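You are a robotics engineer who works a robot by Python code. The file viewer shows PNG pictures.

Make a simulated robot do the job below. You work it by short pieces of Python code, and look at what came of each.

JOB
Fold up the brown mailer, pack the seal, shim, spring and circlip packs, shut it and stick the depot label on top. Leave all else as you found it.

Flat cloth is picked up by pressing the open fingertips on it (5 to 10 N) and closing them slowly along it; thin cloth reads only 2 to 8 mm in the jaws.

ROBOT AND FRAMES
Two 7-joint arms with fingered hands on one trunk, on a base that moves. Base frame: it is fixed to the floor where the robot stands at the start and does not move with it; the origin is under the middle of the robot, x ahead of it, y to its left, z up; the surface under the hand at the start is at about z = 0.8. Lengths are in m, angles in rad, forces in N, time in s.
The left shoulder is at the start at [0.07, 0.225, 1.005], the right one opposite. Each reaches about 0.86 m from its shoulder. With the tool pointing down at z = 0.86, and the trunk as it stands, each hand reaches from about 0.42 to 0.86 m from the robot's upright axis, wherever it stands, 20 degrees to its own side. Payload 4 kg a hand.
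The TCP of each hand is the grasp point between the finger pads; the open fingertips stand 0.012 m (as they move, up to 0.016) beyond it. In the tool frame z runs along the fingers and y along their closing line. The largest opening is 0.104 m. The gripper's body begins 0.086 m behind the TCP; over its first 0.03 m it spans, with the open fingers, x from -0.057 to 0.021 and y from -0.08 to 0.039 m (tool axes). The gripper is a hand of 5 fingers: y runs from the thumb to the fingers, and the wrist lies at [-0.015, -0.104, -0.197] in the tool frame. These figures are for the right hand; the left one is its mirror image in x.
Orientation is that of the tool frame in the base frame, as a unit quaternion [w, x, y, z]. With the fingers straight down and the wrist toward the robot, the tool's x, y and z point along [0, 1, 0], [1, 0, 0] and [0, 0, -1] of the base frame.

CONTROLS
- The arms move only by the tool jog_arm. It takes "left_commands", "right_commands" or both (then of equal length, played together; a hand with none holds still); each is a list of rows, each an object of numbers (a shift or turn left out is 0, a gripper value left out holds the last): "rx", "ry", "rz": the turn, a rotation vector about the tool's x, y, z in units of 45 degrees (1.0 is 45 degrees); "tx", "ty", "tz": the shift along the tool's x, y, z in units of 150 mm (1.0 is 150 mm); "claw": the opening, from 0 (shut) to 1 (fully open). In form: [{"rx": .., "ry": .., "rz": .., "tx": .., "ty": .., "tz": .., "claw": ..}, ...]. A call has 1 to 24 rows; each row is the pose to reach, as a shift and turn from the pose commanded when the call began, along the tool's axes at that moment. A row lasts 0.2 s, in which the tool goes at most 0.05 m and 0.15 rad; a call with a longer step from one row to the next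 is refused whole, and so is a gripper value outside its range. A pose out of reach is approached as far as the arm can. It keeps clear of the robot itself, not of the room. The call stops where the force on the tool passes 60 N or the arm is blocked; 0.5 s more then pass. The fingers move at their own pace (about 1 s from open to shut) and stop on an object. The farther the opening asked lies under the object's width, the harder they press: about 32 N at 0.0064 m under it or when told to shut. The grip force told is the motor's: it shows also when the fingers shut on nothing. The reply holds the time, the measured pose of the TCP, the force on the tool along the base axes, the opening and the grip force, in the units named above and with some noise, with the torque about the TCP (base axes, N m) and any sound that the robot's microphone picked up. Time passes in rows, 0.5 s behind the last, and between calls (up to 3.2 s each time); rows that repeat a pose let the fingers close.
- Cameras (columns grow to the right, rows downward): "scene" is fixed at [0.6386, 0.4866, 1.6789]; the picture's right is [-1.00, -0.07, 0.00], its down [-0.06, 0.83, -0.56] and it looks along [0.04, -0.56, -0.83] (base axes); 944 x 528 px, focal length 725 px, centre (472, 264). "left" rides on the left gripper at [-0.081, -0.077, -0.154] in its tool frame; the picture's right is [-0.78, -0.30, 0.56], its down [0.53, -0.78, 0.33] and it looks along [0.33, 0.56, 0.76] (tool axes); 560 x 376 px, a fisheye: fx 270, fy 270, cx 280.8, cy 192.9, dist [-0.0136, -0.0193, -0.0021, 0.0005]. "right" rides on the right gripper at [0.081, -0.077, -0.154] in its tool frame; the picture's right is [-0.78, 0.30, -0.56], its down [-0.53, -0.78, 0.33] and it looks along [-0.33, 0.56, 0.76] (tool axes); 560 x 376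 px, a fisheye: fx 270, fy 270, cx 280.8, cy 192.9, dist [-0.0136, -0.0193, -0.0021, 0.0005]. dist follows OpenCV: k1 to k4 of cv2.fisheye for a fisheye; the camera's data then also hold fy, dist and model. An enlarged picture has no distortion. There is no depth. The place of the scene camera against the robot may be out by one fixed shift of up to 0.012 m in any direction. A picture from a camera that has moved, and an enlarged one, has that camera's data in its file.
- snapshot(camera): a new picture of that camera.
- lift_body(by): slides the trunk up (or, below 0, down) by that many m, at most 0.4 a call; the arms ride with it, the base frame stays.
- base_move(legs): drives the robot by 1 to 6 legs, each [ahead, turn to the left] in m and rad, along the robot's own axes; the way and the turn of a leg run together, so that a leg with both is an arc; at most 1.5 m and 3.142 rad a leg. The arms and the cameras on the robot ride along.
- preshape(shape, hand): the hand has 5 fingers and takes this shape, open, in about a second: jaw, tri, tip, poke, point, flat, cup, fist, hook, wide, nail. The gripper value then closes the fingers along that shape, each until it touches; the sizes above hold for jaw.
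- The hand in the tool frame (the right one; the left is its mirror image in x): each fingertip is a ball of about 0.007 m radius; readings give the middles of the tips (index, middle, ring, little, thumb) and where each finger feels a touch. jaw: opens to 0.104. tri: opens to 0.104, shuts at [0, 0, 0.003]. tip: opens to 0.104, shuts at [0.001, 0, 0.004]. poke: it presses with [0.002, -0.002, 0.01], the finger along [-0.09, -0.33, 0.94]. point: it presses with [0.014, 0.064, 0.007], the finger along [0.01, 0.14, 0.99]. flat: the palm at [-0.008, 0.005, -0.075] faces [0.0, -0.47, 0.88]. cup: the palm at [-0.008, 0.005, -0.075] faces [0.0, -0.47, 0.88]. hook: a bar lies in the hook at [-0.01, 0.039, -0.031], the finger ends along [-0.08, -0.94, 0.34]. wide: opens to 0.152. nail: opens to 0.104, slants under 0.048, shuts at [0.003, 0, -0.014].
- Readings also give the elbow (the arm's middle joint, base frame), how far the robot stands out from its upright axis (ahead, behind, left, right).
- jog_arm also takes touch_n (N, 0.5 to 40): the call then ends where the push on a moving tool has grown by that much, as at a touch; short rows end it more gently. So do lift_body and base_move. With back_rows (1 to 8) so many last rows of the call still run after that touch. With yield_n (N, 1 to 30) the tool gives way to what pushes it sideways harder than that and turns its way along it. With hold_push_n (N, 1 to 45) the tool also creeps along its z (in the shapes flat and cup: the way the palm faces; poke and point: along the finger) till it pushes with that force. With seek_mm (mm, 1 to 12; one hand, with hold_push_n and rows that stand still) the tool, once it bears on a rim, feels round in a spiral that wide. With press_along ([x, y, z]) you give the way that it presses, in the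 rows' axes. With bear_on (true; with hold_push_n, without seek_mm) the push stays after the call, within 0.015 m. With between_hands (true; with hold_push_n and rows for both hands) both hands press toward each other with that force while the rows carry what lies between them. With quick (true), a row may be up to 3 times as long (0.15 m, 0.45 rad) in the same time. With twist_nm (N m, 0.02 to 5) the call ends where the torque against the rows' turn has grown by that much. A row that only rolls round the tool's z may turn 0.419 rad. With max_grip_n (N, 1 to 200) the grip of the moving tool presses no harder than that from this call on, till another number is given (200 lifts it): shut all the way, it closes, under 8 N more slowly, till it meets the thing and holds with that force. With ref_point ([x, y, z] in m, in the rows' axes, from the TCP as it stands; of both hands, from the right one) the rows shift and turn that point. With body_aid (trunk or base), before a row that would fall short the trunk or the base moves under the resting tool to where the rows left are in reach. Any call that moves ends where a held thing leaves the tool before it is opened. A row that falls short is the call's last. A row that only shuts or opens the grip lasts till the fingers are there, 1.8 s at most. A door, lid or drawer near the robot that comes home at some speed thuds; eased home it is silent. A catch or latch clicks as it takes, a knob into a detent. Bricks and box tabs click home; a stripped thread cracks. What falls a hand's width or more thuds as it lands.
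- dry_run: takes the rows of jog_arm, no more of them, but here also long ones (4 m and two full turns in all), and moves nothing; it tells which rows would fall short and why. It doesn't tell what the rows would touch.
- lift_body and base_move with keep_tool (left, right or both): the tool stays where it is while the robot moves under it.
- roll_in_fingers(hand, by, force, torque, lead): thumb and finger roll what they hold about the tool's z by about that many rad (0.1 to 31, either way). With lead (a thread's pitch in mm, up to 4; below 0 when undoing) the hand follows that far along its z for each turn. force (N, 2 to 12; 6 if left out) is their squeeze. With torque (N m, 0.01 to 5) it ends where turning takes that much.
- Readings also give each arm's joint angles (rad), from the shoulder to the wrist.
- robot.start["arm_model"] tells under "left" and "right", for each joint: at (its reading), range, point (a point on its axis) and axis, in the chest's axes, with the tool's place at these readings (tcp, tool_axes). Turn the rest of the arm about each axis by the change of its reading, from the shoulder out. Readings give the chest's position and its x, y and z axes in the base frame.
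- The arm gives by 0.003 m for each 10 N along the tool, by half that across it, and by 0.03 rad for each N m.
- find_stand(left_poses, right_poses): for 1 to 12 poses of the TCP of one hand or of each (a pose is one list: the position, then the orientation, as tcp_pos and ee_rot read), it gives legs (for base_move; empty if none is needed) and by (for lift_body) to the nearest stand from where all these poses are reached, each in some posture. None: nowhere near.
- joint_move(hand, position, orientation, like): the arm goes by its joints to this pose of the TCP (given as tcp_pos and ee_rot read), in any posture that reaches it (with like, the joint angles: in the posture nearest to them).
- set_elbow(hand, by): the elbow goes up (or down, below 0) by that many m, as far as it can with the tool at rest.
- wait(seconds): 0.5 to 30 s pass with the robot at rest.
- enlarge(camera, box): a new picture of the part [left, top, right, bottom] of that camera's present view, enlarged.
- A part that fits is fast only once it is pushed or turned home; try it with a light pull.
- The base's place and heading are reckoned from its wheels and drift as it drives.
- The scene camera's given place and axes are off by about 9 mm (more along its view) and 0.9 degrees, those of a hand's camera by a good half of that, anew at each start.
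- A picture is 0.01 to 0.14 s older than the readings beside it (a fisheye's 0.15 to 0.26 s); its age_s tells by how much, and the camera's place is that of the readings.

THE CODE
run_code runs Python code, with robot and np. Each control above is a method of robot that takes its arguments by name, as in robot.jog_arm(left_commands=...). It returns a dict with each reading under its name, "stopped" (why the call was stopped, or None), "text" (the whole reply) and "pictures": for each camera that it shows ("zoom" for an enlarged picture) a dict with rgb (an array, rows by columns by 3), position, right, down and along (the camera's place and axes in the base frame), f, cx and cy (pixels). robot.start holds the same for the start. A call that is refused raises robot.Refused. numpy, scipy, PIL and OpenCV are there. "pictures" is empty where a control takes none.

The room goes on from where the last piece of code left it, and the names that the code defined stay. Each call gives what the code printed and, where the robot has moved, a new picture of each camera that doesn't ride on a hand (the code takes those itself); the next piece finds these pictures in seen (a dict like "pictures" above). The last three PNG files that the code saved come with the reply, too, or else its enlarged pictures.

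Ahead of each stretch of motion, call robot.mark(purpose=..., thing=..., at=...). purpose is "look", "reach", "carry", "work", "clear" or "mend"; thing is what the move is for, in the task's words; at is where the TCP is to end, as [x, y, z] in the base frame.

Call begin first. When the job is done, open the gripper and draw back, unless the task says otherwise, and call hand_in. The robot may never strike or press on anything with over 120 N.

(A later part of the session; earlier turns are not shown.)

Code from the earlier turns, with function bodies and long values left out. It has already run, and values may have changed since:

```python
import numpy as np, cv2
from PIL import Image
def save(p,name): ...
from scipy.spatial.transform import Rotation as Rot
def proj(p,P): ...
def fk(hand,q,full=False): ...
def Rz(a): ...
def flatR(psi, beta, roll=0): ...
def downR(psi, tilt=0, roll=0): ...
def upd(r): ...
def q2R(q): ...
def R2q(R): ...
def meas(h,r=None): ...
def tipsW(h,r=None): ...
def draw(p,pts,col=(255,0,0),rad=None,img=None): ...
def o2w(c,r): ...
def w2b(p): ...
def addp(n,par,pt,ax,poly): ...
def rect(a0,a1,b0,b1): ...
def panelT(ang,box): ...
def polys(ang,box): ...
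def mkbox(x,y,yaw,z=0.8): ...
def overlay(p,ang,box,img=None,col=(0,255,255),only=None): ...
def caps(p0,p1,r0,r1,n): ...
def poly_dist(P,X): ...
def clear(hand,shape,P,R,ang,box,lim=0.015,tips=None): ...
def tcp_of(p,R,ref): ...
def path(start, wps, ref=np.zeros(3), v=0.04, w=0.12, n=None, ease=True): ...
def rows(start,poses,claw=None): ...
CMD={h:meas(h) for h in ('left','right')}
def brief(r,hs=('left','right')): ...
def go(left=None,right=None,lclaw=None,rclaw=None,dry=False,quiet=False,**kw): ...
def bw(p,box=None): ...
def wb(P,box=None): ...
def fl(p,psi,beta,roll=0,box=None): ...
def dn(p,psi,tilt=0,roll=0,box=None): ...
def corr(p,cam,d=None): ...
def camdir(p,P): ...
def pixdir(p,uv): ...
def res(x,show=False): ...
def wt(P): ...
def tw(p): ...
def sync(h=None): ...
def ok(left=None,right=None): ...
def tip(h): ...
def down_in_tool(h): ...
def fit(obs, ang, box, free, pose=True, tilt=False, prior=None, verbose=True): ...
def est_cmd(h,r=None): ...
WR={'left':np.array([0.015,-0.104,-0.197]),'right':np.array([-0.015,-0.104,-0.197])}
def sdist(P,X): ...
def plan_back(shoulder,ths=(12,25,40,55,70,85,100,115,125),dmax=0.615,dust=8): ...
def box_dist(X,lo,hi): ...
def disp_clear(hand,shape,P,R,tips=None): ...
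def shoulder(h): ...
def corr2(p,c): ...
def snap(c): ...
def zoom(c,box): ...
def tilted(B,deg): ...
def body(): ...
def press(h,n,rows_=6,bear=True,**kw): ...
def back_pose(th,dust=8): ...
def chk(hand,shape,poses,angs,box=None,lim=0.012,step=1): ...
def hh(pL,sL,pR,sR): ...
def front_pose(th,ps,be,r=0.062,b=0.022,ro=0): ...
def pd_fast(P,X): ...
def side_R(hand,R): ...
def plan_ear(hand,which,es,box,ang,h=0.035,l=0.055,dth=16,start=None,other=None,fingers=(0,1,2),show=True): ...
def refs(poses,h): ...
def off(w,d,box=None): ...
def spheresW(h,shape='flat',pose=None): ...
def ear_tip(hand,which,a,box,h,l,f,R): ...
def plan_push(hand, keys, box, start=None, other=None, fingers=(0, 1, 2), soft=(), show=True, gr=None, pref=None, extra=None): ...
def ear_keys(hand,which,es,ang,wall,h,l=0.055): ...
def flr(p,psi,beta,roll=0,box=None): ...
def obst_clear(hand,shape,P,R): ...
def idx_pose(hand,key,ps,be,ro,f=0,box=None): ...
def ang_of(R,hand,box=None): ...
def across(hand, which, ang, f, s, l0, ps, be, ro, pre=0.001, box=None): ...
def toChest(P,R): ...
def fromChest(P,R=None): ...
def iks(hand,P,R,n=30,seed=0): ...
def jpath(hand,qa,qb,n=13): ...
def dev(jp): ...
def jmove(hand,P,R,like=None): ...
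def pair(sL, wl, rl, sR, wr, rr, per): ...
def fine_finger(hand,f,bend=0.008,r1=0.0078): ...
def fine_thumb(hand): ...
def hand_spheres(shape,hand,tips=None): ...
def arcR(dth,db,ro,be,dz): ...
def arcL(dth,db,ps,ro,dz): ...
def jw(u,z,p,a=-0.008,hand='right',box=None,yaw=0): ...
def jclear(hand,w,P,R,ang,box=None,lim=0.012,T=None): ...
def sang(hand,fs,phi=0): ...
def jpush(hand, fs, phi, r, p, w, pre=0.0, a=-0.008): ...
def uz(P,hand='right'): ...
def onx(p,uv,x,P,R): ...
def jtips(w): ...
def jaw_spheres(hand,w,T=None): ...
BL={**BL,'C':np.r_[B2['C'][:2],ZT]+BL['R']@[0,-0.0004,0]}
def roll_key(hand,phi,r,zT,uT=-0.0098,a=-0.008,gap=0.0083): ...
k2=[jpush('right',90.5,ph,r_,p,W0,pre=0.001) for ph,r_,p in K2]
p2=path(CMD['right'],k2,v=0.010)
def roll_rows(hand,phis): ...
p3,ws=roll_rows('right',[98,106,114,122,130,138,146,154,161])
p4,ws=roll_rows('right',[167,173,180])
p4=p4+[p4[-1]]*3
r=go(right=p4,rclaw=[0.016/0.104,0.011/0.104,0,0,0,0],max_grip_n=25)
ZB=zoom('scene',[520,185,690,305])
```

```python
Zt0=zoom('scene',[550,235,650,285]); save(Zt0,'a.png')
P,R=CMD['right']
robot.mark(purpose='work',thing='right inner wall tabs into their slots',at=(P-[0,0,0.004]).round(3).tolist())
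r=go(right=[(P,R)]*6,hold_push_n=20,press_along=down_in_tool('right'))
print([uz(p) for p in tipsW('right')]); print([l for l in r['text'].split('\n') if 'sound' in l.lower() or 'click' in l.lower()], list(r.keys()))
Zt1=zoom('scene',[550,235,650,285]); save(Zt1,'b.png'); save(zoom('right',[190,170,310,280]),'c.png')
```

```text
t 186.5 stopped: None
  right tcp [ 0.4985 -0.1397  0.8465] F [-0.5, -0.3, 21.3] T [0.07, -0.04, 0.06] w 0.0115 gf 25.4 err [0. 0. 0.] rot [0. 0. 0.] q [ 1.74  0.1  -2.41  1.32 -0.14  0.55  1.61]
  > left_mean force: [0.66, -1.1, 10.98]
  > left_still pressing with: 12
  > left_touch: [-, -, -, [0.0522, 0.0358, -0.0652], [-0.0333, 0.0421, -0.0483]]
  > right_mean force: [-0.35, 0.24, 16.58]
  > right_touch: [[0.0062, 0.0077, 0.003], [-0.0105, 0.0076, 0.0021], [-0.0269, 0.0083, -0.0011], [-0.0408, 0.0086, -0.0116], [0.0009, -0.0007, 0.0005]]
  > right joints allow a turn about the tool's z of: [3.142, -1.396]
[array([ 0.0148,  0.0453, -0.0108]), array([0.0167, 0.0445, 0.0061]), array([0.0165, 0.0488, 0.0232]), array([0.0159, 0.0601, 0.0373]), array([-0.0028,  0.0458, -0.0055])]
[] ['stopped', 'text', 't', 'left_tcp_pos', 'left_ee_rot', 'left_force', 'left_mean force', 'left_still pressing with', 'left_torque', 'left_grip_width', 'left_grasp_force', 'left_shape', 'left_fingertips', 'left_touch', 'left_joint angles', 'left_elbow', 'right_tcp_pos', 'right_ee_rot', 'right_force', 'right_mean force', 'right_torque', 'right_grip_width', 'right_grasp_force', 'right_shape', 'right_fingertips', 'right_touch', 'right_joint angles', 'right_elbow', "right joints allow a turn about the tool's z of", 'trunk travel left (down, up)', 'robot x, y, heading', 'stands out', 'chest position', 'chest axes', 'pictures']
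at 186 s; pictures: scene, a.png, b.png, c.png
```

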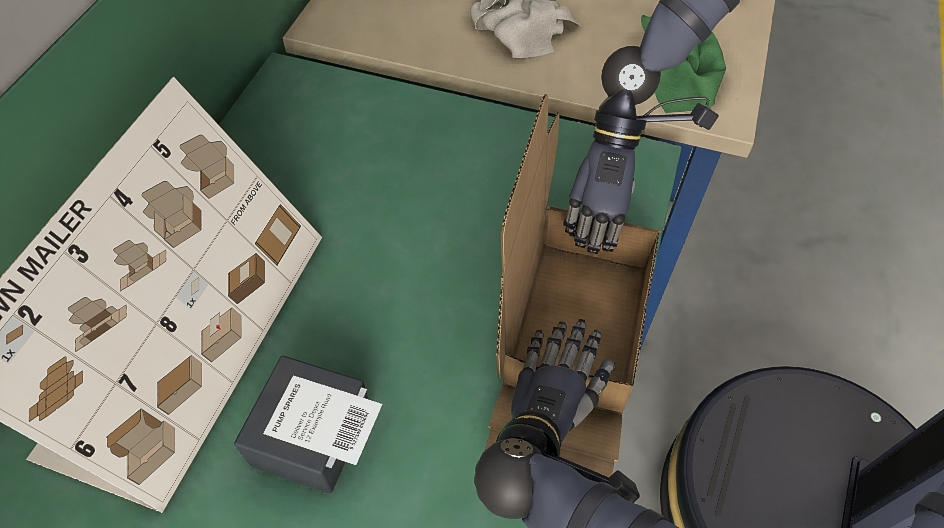

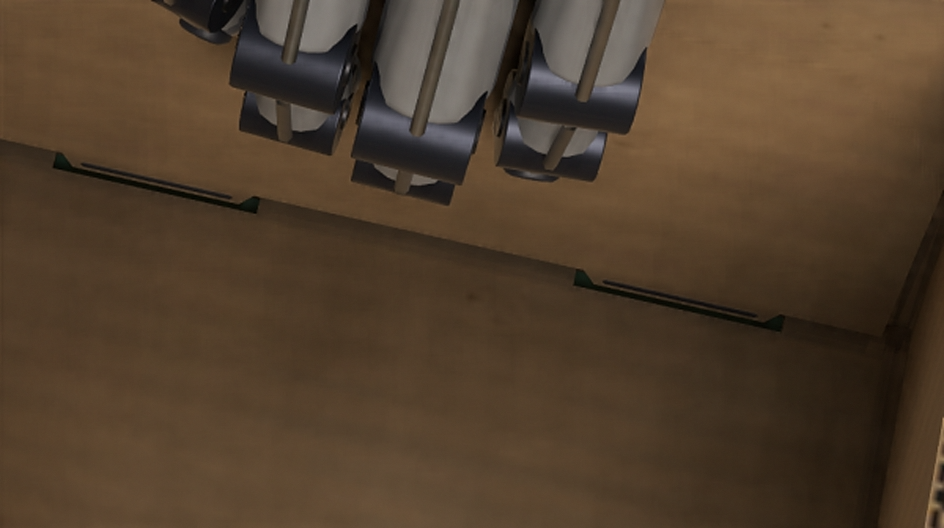

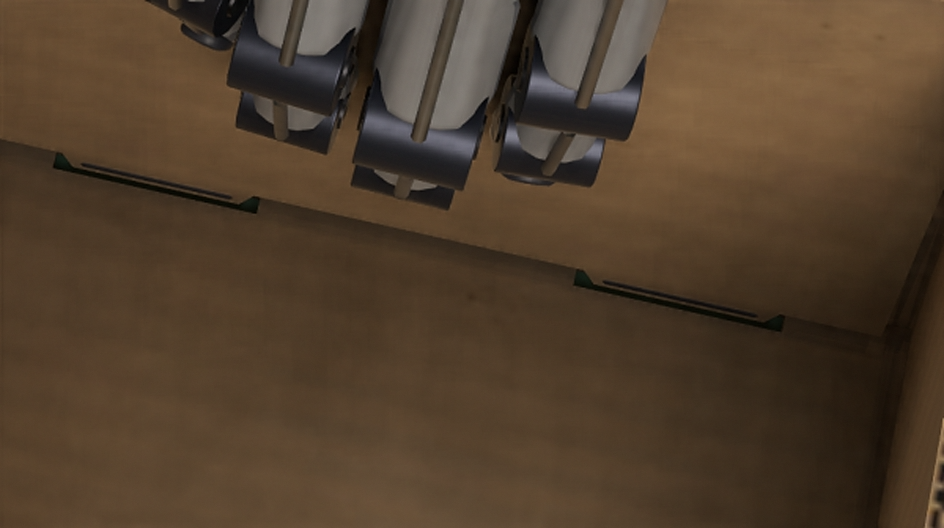

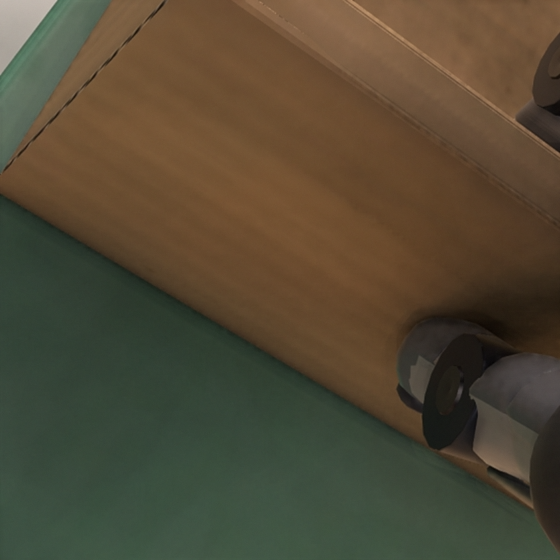

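```python
P,R=est_cmd('right')[0],p4[-1][1]; P=np.r_[p4[-1][0][:2],P[2]]; CMD['right']=(P,R); print(uz(P))
robot.mark(purpose='work',thing='right inner wall tabs into their slots',at=(P-[0,0,0.004]).round(3).tolist())
r=go(right=[(P,R)]*7,hold_push_n=40,press_along=down_in_tool('right'))
print([uz(p) for p in tipsW('right')])
Zt1=zoom('scene',[550,235,650,285]); save(Zt1,'b.png'); save(zoom('right',[150,150,420,350]),'c.png')
```

```text
[ 0.0028  0.0408 -0.008 ]
t 188.1 stopped: None
  right tcp [ 0.4993 -0.1392  0.8346] F [-2.3, -2.0, 31.5] T [0.1, -0.06, 0.11] w 0.0121 gf 25.1 err [0. 0. 0.] rot [0. 0. 0.] q [ 1.71  0.1  -2.41  1.3  -0.14  0.54  1.6 ]
  > left_mean force: [1.86, -1.04, 11.39]
  > left_still pressing with: 12
  > left_touch: [-, -, -, [0.0526, 0.0339, -0.0653], [-0.0335, 0.0419, -0.0497]]
  > right_mean force: [-2.52, -1.98, 31.26]
  > right_touch: [[0.0073, 0.0083, 0.004], [-0.011, 0.0084, 0.0021], [-0.0266, 0.0074, -0.0012], [-0.0417, 0.0073, -0.0116], [0.0014, -0.001, 0.0008]]
  > right joints allow a turn about the tool's z of: [3.316, -1.222]
[array([ 0.0152,  0.032 , -0.0105]), array([0.0171, 0.0345, 0.0072]), array([0.0171, 0.037 , 0.0239]), array([0.0165, 0.0484, 0.038 ]), array([-0.0024,  0.0349, -0.0045])]
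at 188 s; pictures: scene, b.png, c.png
```

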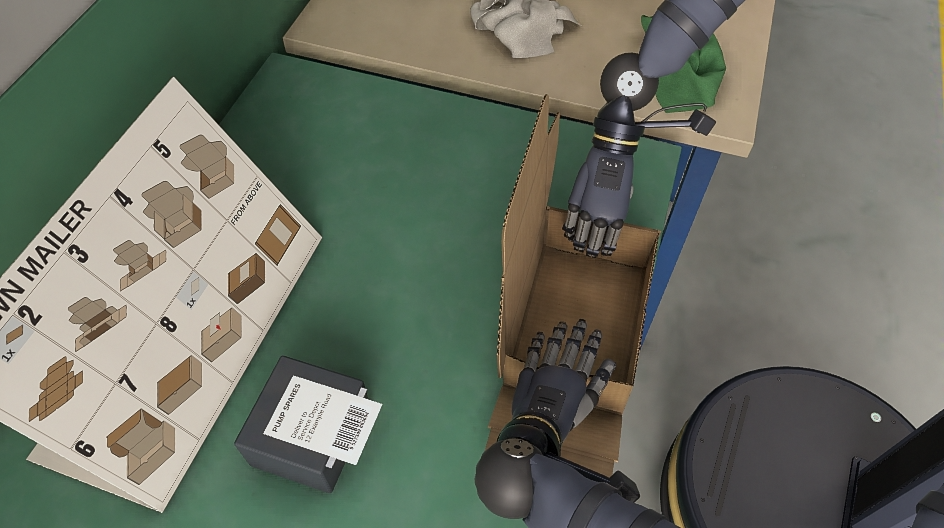

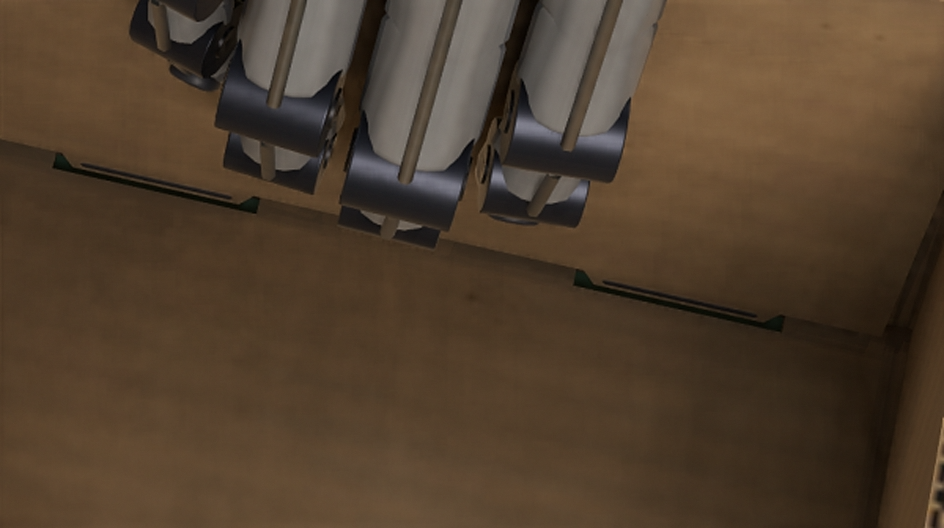

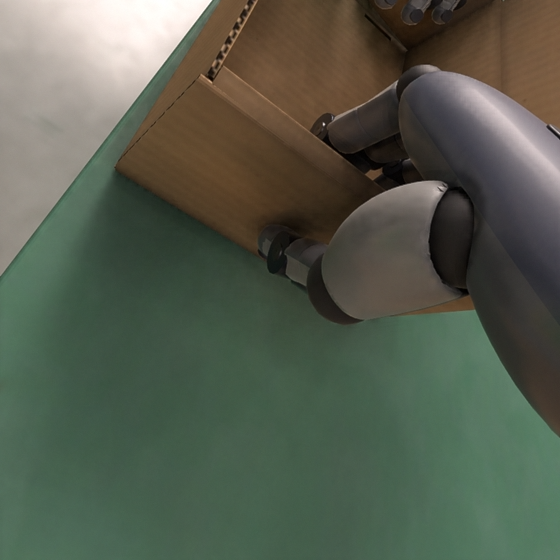

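```python
pl_=snap('left'); uv=proj(pl_,bw([-0.04,-0.108,0.003],BL))[0]; print(uv, wb(pl_['position'],BL))
Zl=zoom('left',[uv[0]-25,uv[1]-25,uv[0]+25,uv[1]+25]); save(Zl,'a.png')
pr_=snap('right'); uv=proj(pr_,bw([-0.075,-0.112,0.085],BL))[0]; Zr=zoom('right',[uv[0]-20,uv[1]-20,uv[0]+20,uv[1]+20]); save(Zr,'b.png'); print(wb(pr_['position'],BL))
Zs=zoom('scene',[600,215,680,285]); save(Zs,'c.png')
```

```text
[270.8652 106.0668] [-0.0674  0.2618  0.1533]
[-0.0926 -0.2018  0.1864]
at 188 s; pictures: a.png, b.png, c.png
```

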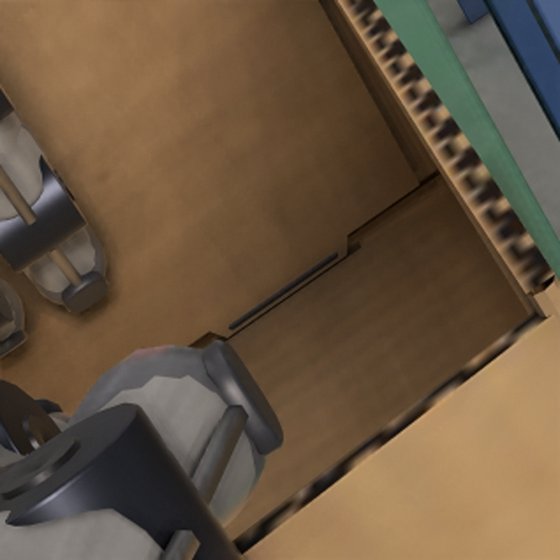

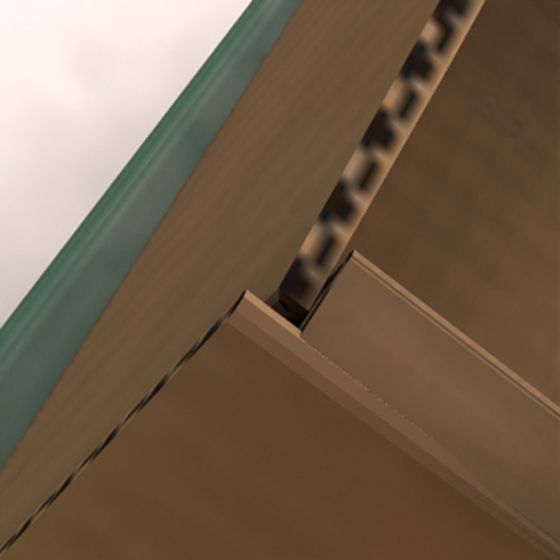

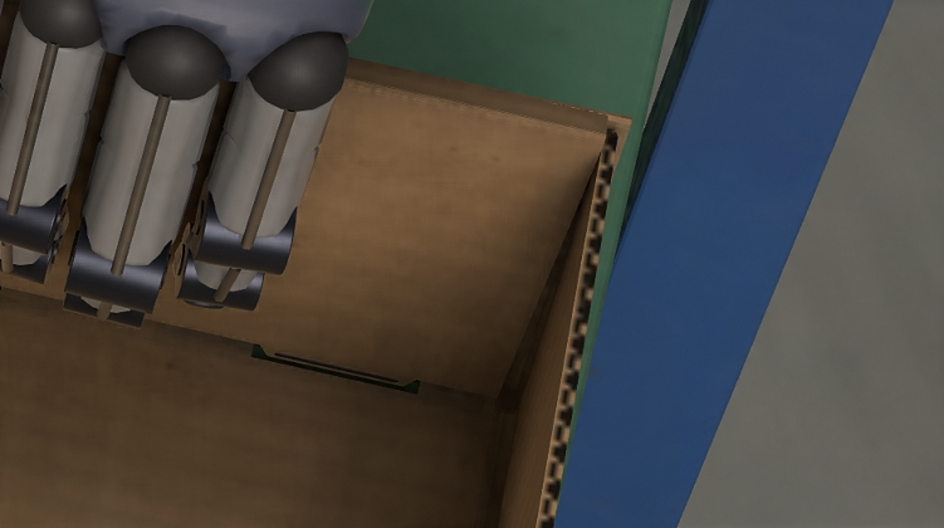

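```python
Pm,Rm=meas('right'); Pe,Re=est_cmd('right'); print(uz(Pm),uz(Pe))
R0_=p4[-1][1]; CMD['right']=(np.r_[p4[-1][0][:2],Pe[2]],R0_)
def lean(R,deg): return BL['R']@Rot.from_euler('y',-deg,degrees=True).as_matrix()@BL['R'].T@R   # wrist towards the robot
piv=np.array([0.003,0,0.002]); c0=np.r_[(p4[-1][0]+R0_@piv)[:2],Pm[2]-0.001]
Rl=lean(R0_,25); pl_=path(CMD['right'],[(c0,Rl)],piv,w=0.09); print(len(pl_))
P,R=pl_[-1]
for q_ in ([0.015,0.005,-0.075],[-0.008,0.005,-0.075],WR['right'],[0.081,-0.077,-0.154]): print(uz(P+R@np.array(q_)))
print(jclear('right',0.009,P,R,sang('right',90,180),lim=0.012),ok(right=pl_))
```

```text
[ 0.0038  0.0353 -0.0039] [ 0.0042  0.0258 -0.0036]
7
[ 0.0071  0.099  -0.0544]
[ 0.0071  0.1088 -0.0336]
[-0.1029  0.2215 -0.0784]
[-0.0755  0.1421 -0.1473]
{'ebR': 'middle 5', 'efR': 'index 3', 'sideR': 'thumb 1', 'stripR': 'little 8', 'inR': 'index -0'} True
at 188 s; pictures: scene
```

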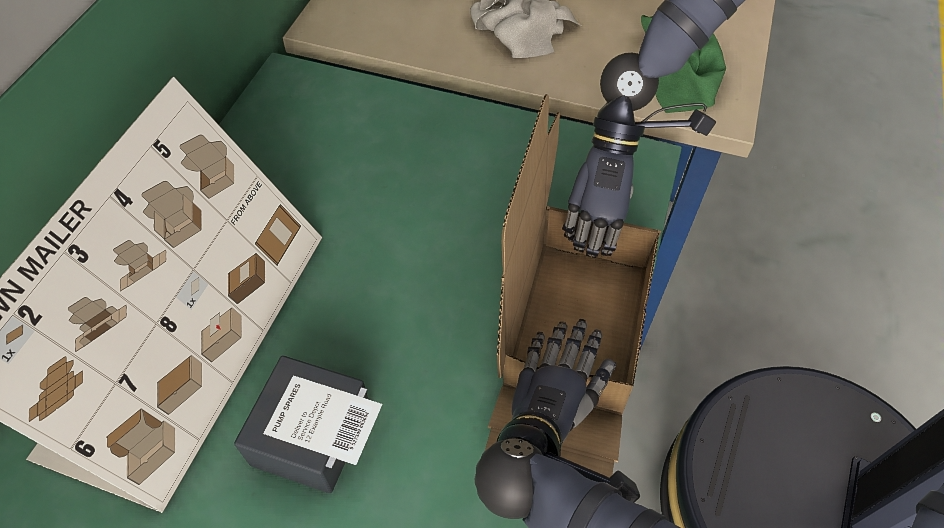

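```python
robot.mark(purpose='work',thing='top of the right inner wall',at=pl_[-1][0].round(3).tolist())
r=go(right=pl_,rclaw=0,max_grip_n=10)
print([uz(p) for p in tipsW('right')])
save(zoom('right',[190,120,450,350]),'a.png')
P,R=CMD['right']
r=go(right=[(P,R)]*8,hold_push_n=30,press_along=down_in_tool('right'))
print([uz(p) for p in tipsW('right')])
Zt1=zoom('scene',[550,235,650,285]); save(Zt1,'b.png'); save(zoom('right',[190,120,450,350]),'c.png')
```

```text
t 189.9 stopped: None
  right tcp [ 0.4971 -0.1393  0.8317] F [2.0, 3.1, -0.3] T [0.0, 0.09, 0.03] w 0.0115 gf 9.5 err [ 3.1 -0.2 -5. ] rot [ 0.4  0.3 -0.1] q [ 1.76  0.18 -2.44  1.67 -0.28 -0.08  1.45]
  > left_still pressing with: 12
  > left_touch: [-, -, -, [0.0518, 0.0343, -0.0649], [-0.0344, 0.0427, -0.0484]]
  > right_touch: [[0.006, 0.0083, 0.0035], [-0.0111, 0.008, 0.0026], [-0.0274, 0.0082, -0.0001], [-0.0438, 0.0073, -0.0109], [-0.0004, -0.0011, 0.0012]]
  > right joints allow a turn about the tool's z of: [3.142, -2.094]
[array([ 0.0161,  0.0265, -0.0099]), array([0.017 , 0.0334, 0.0062]), array([0.017 , 0.0438, 0.0197]), array([0.0158, 0.0619, 0.0281]), array([-0.0035,  0.0309, -0.0056])]
t 192.1 stopped: None
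  right tcp [ 0.4957 -0.136   0.8165] F [-2.2, 1.8, 28.9] T [0.01, 0.63, -0.12] w 0.0122 gf 10.0 err [0. 0. 0.] rot [0. 0. 0.] q [ 1.72  0.17 -2.43  1.63 -0.28 -0.08  1.44]
  > left_mean force: [-0.02, -2.13, 11.11]
  > left_still pressing with: 12
  > left_touch: [-, -, -, [0.0535, 0.0375, -0.0673], [-0.0335, 0.043, -0.0512]]
  > right_mean force: [-0.89, 1.42, 19.42]
  > right_touch: [[0.0077, 0.0081, 0.0064], [-0.0108, 0.0065, 0.0035], -, [-0.0426, 0.0059, -0.0115], [-0.0016, -0.0025, 0.0016]]
  > right joints allow a turn about the tool's z of: [3.316, -1.92]
[array([ 0.0178,  0.0125, -0.0115]), array([0.018 , 0.0186, 0.0031]), array([0.0187, 0.0297, 0.0177]), array([0.0171, 0.0469, 0.0267]), array([-0.0019,  0.0166, -0.006 ])]
at 192 s; pictures: scene, a.png, b.png, c.png
```

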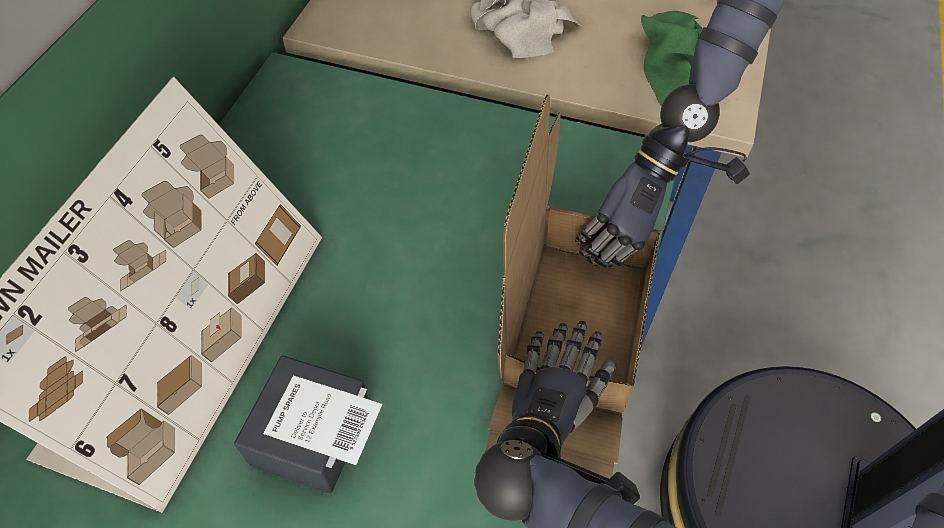

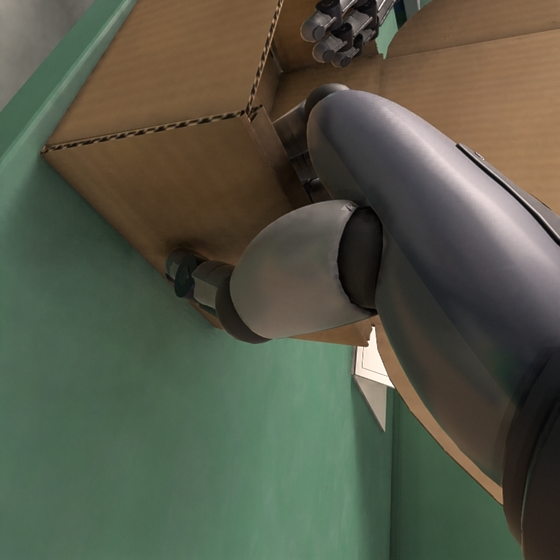

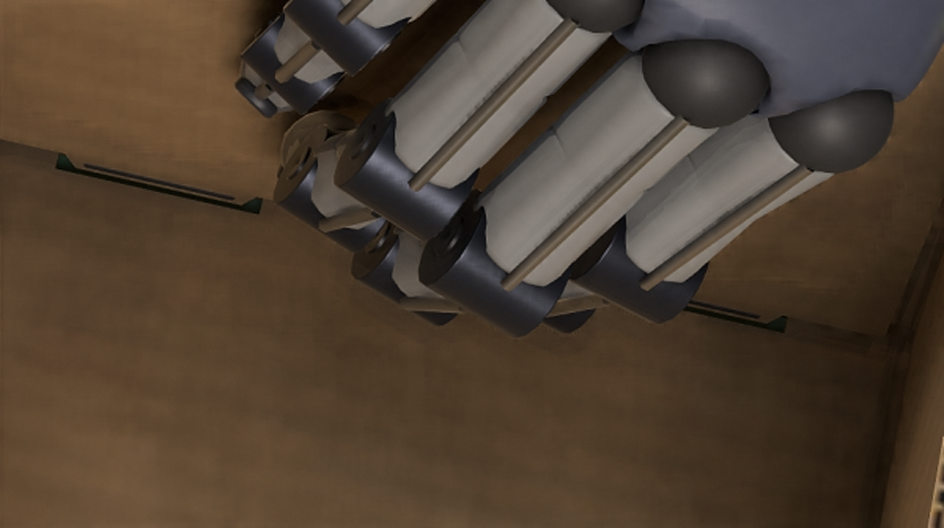

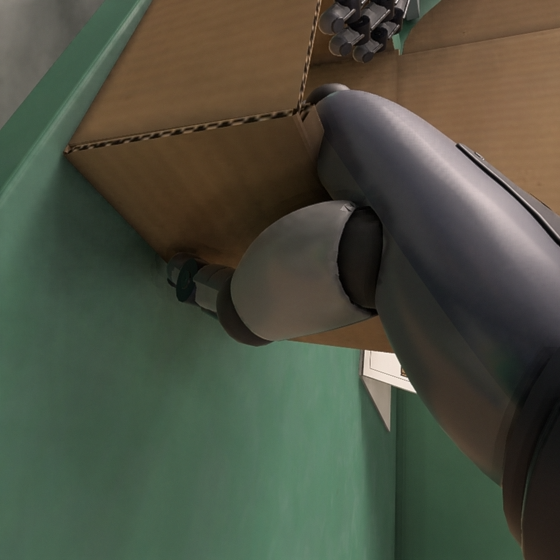

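```python
Pe,Re=est_cmd('right'); Rl=pl_[-1][1]; CMD['right']=(np.r_[pl_[-1][0][:2],Pe[2]],Rl); print(uz(Pe),uz(CMD['right'][0]))
pv=np.array([0.015,0.005,-0.084]); c0=CMD['right'][0]+Rl@pv
pq=path(CMD['right'],[(c0,lean(R0_,33))],pv,n=4); pq=pq+[pq[-1]]*6
robot.mark(purpose='work',thing='top of the right inner wall',at=pq[-1][0].round(3).tolist())
if ok(right=pq): r=go(right=pq,rclaw=0,max_grip_n=6,hold_push_n=42,press_along=down_in_tool('right'))
print([uz(p) for p in tipsW('right')])
Zt1=zoom('scene',[550,235,650,285]); save(Zt1,'b.png'); save(zoom('right',[250,140,400,280]),'c.png')
```

```text
[ 0.006   0.0091 -0.006 ] [ 0.0028  0.0091 -0.0091]
t 194.4 stopped: None
  right tcp [ 0.5005 -0.1352  0.818 ] F [-2.4, 4.8, 40.9] T [0.11, 2.29, -0.33] w 0.0119 gf 6.0 err [0. 0. 0.] rot [0. 0. 0.] q [ 1.71  0.16 -2.44  1.66 -0.29 -0.2   1.39]
  > left_mean force: [0.96, -2.01, 12.76]
  > left_still pressing with: 12
  > left_touch: [-, -, -, [0.0516, 0.0344, -0.0648], [-0.0328, 0.0424, -0.0492]]
  > right_mean force: [-3.06, 4.52, 41.95]
  > right_touch: [[0.0059, 0.0052, 0.0031], [-0.011, 0.0046, 0.0032], -, [-0.042, 0.0052, -0.0122], [0.0026, -0.0048, 0.0027]]
  > right joints allow a turn about the tool's z of: [3.316, -1.92]
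[array([ 0.0191,  0.0128, -0.0077]), array([0.0186, 0.0224, 0.0072]), array([0.0202, 0.0335, 0.0211]), array([0.0175, 0.0498, 0.0266]), array([-0.0035,  0.0155, -0.0051])]
at 194 s; pictures: scene, b.png, c.png
```

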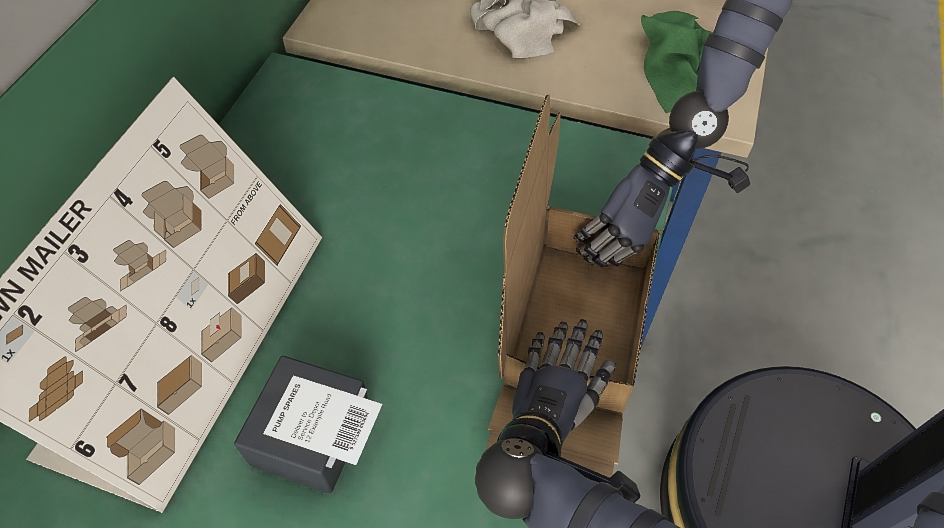

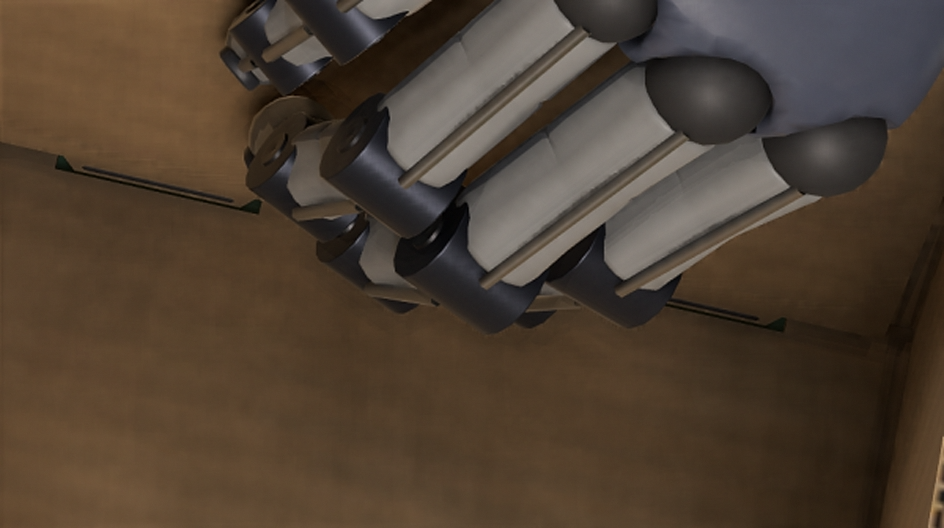

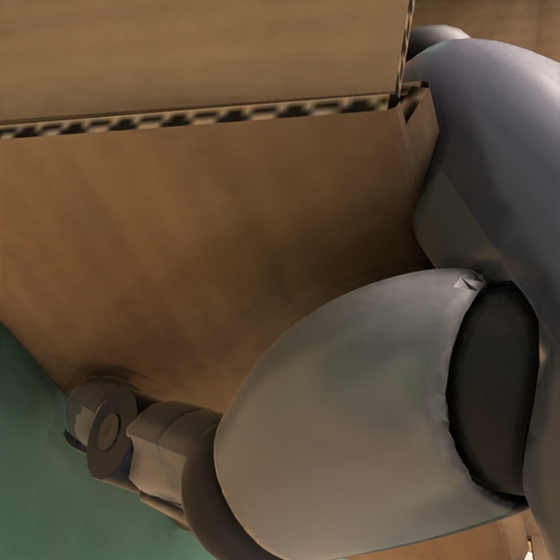

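```python
pr_=snap('right'); uv=proj(pr_,bw([-0.075,-0.112,0.085],BL))[0]; Zr=zoom('right',[uv[0]-26,uv[1]-26,uv[0]+26,uv[1]+26]); save(Zr,'a.png'); print(wb(pr_['position'],BL),Zr['f'])
pl_1=snap('left'); uv=proj(pl_1,bw([-0.04,-0.108,0.003],BL))[0]
Zl=zoom('left',[uv[0]-25,uv[1]-25,uv[0]+25,uv[1]+25]); save(Zl,'b.png')
Zs=zoom('scene',[530,190,640,290]); save(Zs,'c.png')
```

```text
[-0.1546 -0.1939  0.1074] 2089.0
at 194 s; pictures: a.png, b.png, c.png
```

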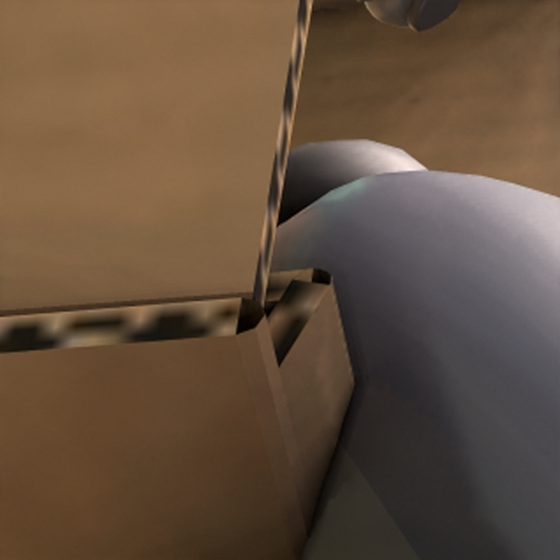

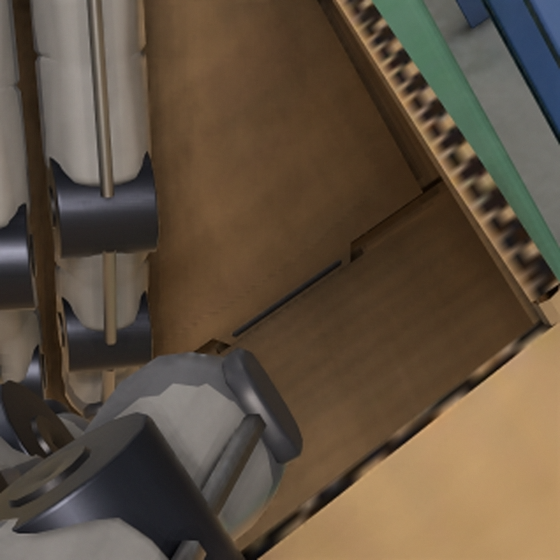

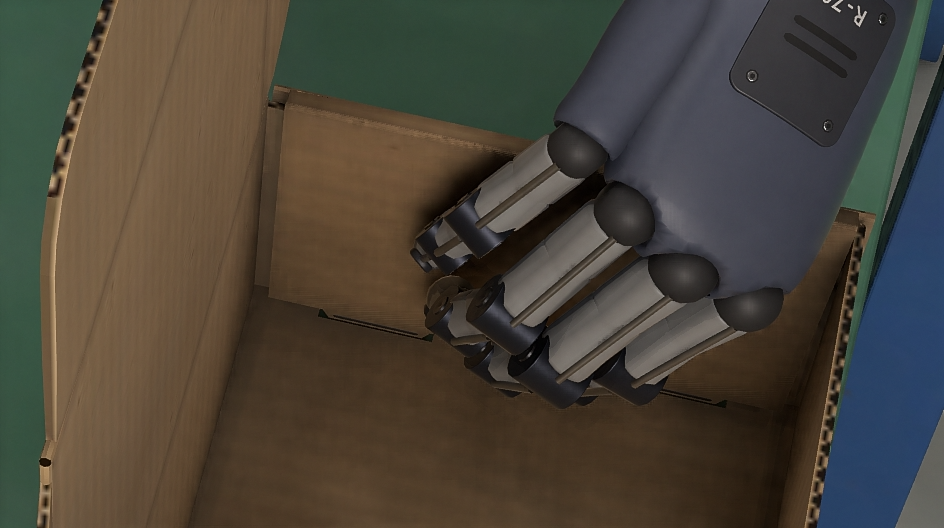

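```python
Pe,Re=est_cmd('right'); Rl=pq[-1][1]; CMD['right']=(np.r_[pq[-1][0][:2],Pe[2]],Rl); P,R=CMD['right']
robot.mark(purpose='work',thing='right inner wall tabs into their slots',at=P.round(3).tolist())
r=go(right=[(P,R)]*7,rclaw=0,max_grip_n=200,hold_push_n=45,press_along=down_in_tool('right'))
print([uz(p) for p in tipsW('right')])
uv=proj(snap('left'),bw([-0.04,-0.108,0.003],BL))[0]; save(zoom('left',[uv[0]-25,uv[1]-25,uv[0]+25,uv[1]+25]),'b.png')
uv=proj(snap('right'),bw([-0.075,-0.112,0.085],BL))[0]; save(zoom('right',[uv[0]-26,uv[1]-26,uv[0]+26,uv[1]+26]),'a.png')
save(zoom('scene',[550,235,650,285]),'c.png')
```

```text
t 196.3 stopped: None
  right tcp [ 0.503  -0.1372  0.8205] F [-0.8, 7.2, 45.8] T [-0.1, 2.1, -0.36] w 0.0076 gf 31.6 err [0. 0. 0.] rot [0. 0. 0.] q [ 1.71  0.16 -2.44  1.67 -0.29 -0.21  1.39]
  > left_mean force: [0.81, -1.75, 11.39]
  > left_still pressing with: 12
  > left_touch: [-, -, -, [0.052, 0.0341, -0.0651], [-0.0325, 0.0407, -0.0486]]
  > right_mean force: [-1.35, 4.64, 44.63]
  > right_touch: [[0.0111, 0.0048, 0.0044], [-0.0099, 0.0052, 0.0023], [-0.0281, 0.0048, -0.0009], [-0.0418, 0.0051, -0.0122], [0.004, -0.0045, 0.0019]]
  > right joints allow a turn about the tool's z of: [3.316, -1.92]
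[array([ 0.0147,  0.0133, -0.0086]), array([0.0168, 0.0252, 0.0088]), array([0.0158, 0.0362, 0.0226]), array([0.0159, 0.0526, 0.0291]), array([-0.0023,  0.0174, -0.0035])]
at 197 s; pictures: scene, b.png, a.png, c.png
```

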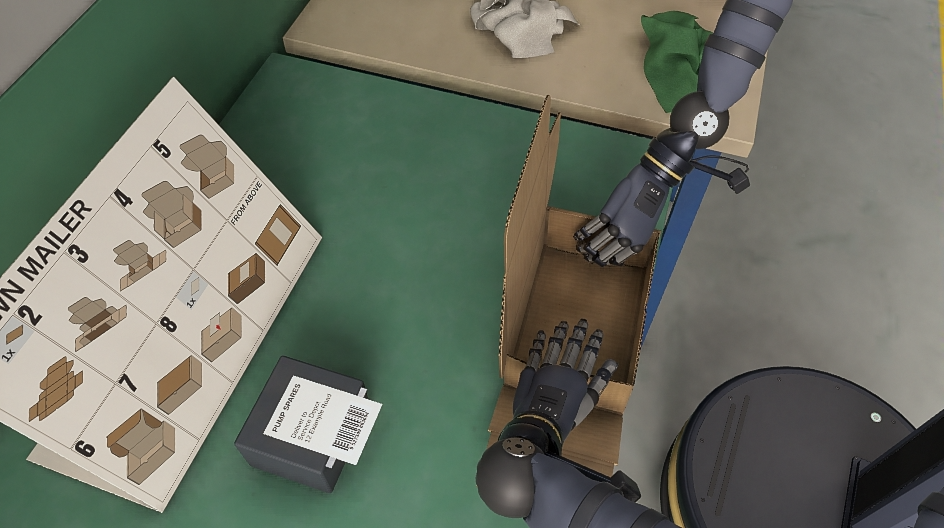

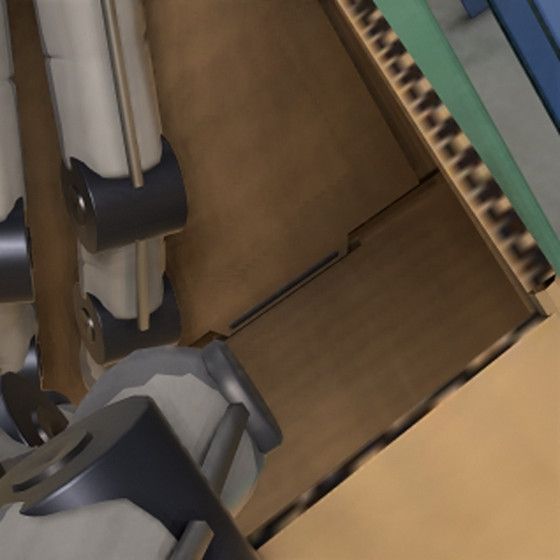

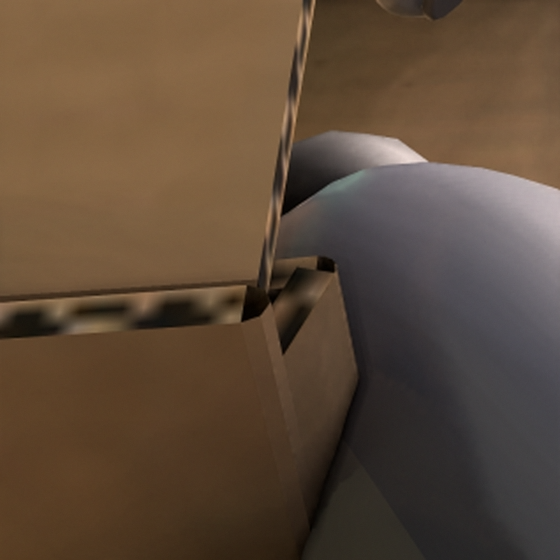

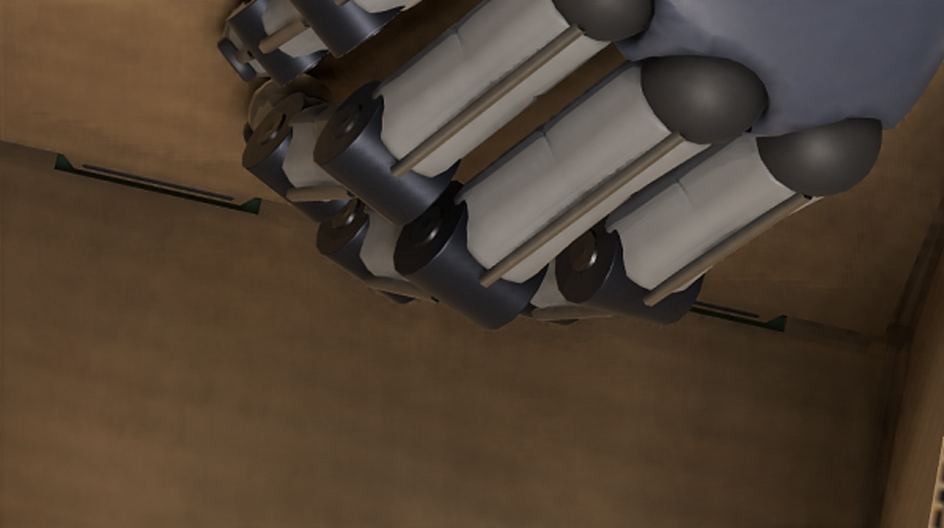

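```python
Pe,Re=est_cmd('right'); Rl=pq[-1][1]; CMD['right']=(np.r_[pq[-1][0][:2],Pe[2]],Rl); P,R=CMD['right']
robot.mark(purpose='mend',thing='right inner wall of the mailer',at=P.round(3).tolist())
r=go(right=[(P,R)]*5,rclaw=[0,0,0.013/0.104,0.017/0.104,0.022/0.104],max_grip_n=4)
print([uz(p) for p in tipsW('right')])
uv=proj(snap('left'),bw([-0.04,-0.108,0.003],BL))[0]; save(zoom('left',[uv[0]-25,uv[1]-25,uv[0]+25,uv[1]+25]),'b.png')
uv=proj(snap('right'),bw([-0.075,-0.112,0.085],BL))[0]; save(zoom('right',[uv[0]-26,uv[1]-26,uv[0]+26,uv[1]+26]),'a.png')
save(zoom('scene',[550,235,650,285]),'c.png')
```

```text
t 198.7 stopped: None
  right tcp [ 0.5037 -0.1355  0.8185] F [0.7, 8.7, 41.8] T [-0.13, 2.15, -0.46] w 0.0223 gf 0.1 err [ 0.7  5.5 10.1] rot [ 0.6  2.6 -1.2] q [ 1.71  0.16 -2.44  1.66 -0.28 -0.2   1.39]
  > left_mean force: [0.14, -2.71, 11.89]
  > left_still pressing with: 12
  > left_touch: [-, -, -, [0.052, 0.0355, -0.0652], [-0.0344, 0.0409, -0.0502]]
  > right_mean force: [-0.64, 6.75, 42.94]
  > right_touch: [[0.0099, 0.0183, 0.0121], -, -, -, -]
  > right joints allow a turn about the tool's z of: [3.316, -1.92]
[array([ 0.0256,  0.0127, -0.0031]), array([0.0266, 0.0216, 0.0115]), array([0.0254, 0.0329, 0.0247]), array([0.0286, 0.0515, 0.0295]), array([-0.0113,  0.0166,  0.0015])]
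at 199 s; pictures: scene, b.png, a.png, c.png
```

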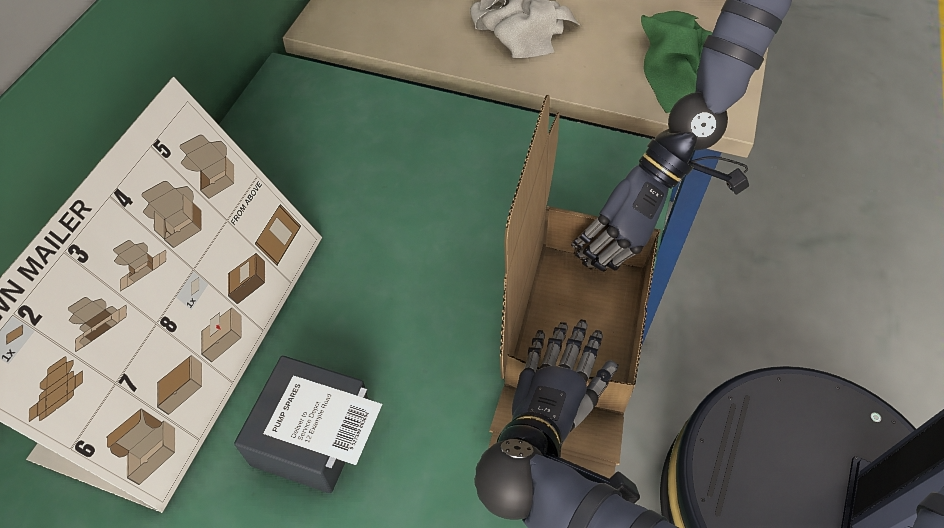

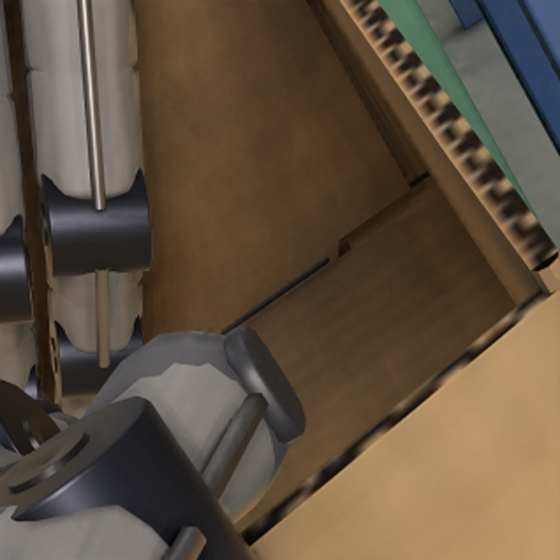

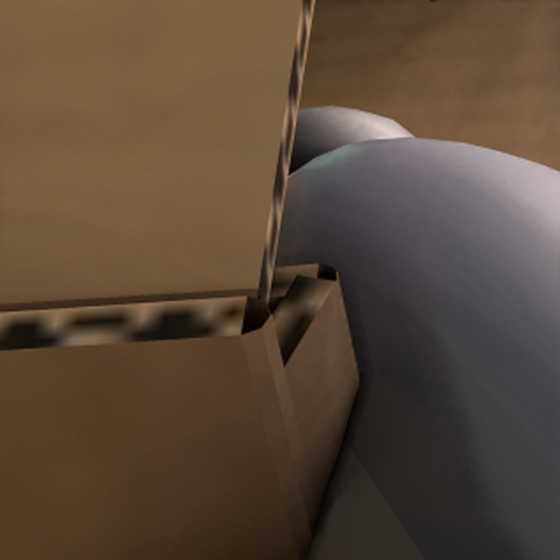

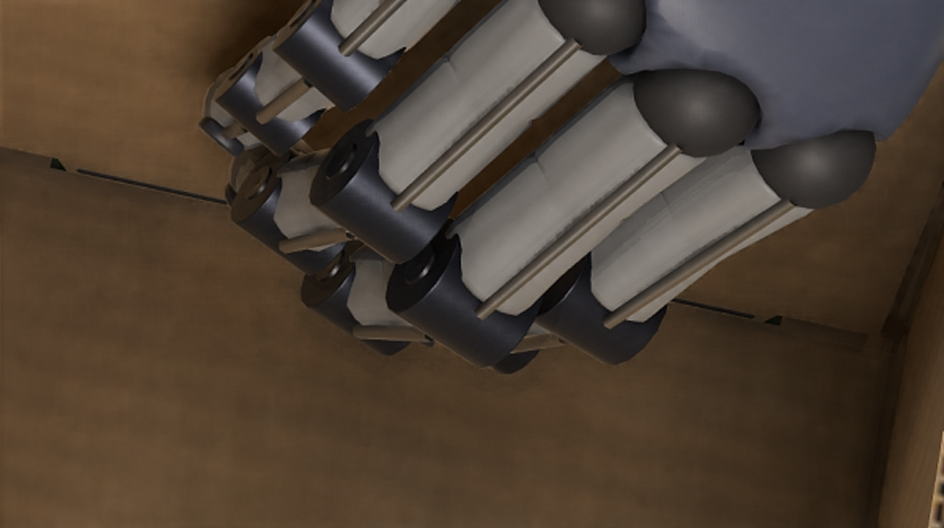

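```python
Pm,Rm=meas('right'); u0=uz(Pm); print(u0)
WP=0.040
w=[(jw(0.0075,0.035,90,a=-0.008)[0],lean(R0_,30)),(jw(0.006,0.075,90,a=-0.01)[0],lean(R0_,14)),(jw(0.0,0.108,90,a=-0.008)[0],lean(R0_,2)),(jw(-0.017,0.112,90,a=-0.006)[0],R0_)]
pu=path(CMD['right'],w,v=0.02,w=0.1); print(len(pu))
Bs={**BL,'C':BL['C']+BL['R']@[0,0.004,0]}
for i,p in enumerate(pu): print(i,uz(p[0]),jclear('right',0.03 if i<3 else WP,*p,sang('right',90,180),box=Bs,lim=0.008))
print(ok(right=pu))
```

```text
[ 0.0083  0.0192 -0.0003]
10
0 [ 0.0039  0.014  -0.0017] {'base': 'index -2', 'front': 'palm 6', 'efR': 'palm -8', 'sideR': 'palm -9', 'stripR': 'palm -14', 'inR': 'palm -14', 'table': 'index 1'}
1 [ 0.0069  0.0277 -0.0066] {'efR': 'palm 6', 'sideR': 'palm 4', 'stripR': 'palm 1', 'inR': 'palm 1'}
2 [ 0.0073  0.0421 -0.0086] {}
3 [ 0.0069  0.0545 -0.0095] {}
4 [ 0.0064  0.0664 -0.01  ] {}
5 [ 0.0058  0.0794 -0.0099] {}
6 [ 0.004   0.0955 -0.0092] {}
7 [ 0.0004  0.1074 -0.0081] {}
8 [-0.011   0.1114 -0.0067] {}
9 [-0.017  0.112 -0.006] {}
True
at 199 s; pictures: scene
```

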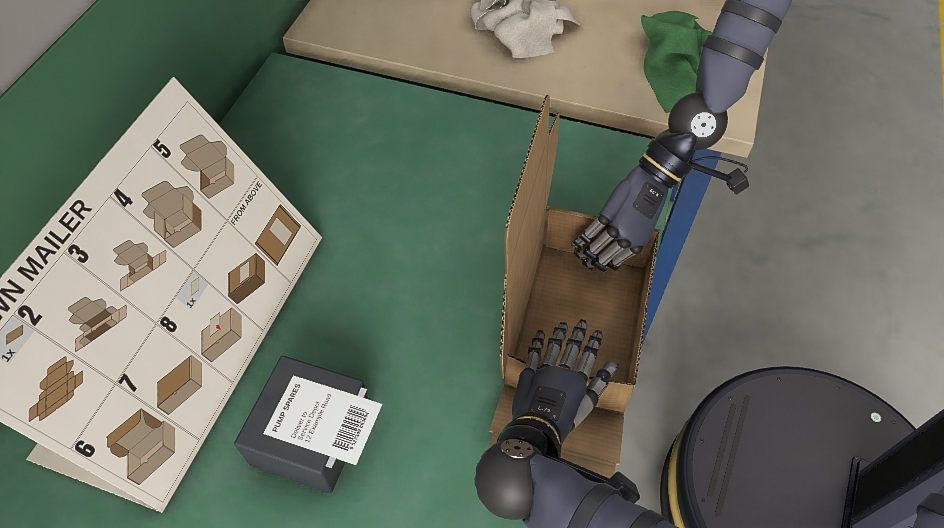

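```python
robot.mark(purpose='mend',thing='top of the right inner wall',at=pu[-1][0].round(3).tolist())
r=go(right=pu[:4],rclaw=[None,0.03/0.104,None,None])
if 'right_touch' not in r['text']:
    r=go(right=pu[4:],rclaw=WP/0.104)
print([uz(p) for p in tipsW('right')])
uv=proj(snap('left'),bw([-0.04,-0.108,0.003],BL))[0]; save(zoom('left',[uv[0]-25,uv[1]-25,uv[0]+25,uv[1]+25]),'b.png')
ZC=zoom('right',[170,170,370,370]); save(ZC,'a.png')
ZB=zoom('scene',[520,185,690,305]); save(ZB,'c.png')
```

```text
t 200.4 stopped: None
  right tcp [ 0.4949 -0.1369  0.8445] F [0.6, 0.4, -0.8] T [-0.01, 0.02, 0.02] w 0.0298 gf 0.1 err [ 0.5 -1.9 -9.3] rot [ 0.2 -0.3 -0.3] q [ 1.81  0.17 -2.44  1.68 -0.11 -0.03  1.35]
  > left_still pressing with: 12
  > left_touch: [-, -, -, [0.0518, 0.0356, -0.0662], [-0.0353, 0.041, -0.0498]]
  > right joints allow a turn about the tool's z of: [3.142, -1.92]
t 202.1 stopped: None
  right tcp [ 0.4942 -0.1594  0.9031] F [-0.6, -0.1, 0.6] T [0.01, 0.01, -0.03] w 0.0379 gf 0.1 err [ 1.1 -0.3 -8.2] rot [ 0.2  0.  -0.3] q [ 1.87  0.17 -2.39  1.41 -0.18  0.61  1.69]
  > left_still pressing with: 12
  > left_touch: [-, -, -, [0.0515, 0.0342, -0.0663], [-0.0326, 0.0423, -0.0495]]
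  > right joints allow a turn about the tool's z of: [0.524, -5.411]
[array([ 0.0097,  0.1002, -0.0106]), array([0.0101, 0.0996, 0.0057]), array([0.0097, 0.1035, 0.0236]), array([0.0116, 0.1168, 0.0385]), array([-0.045 ,  0.1003, -0.0044])]
at 202 s; pictures: scene, b.png, a.png, c.png
```

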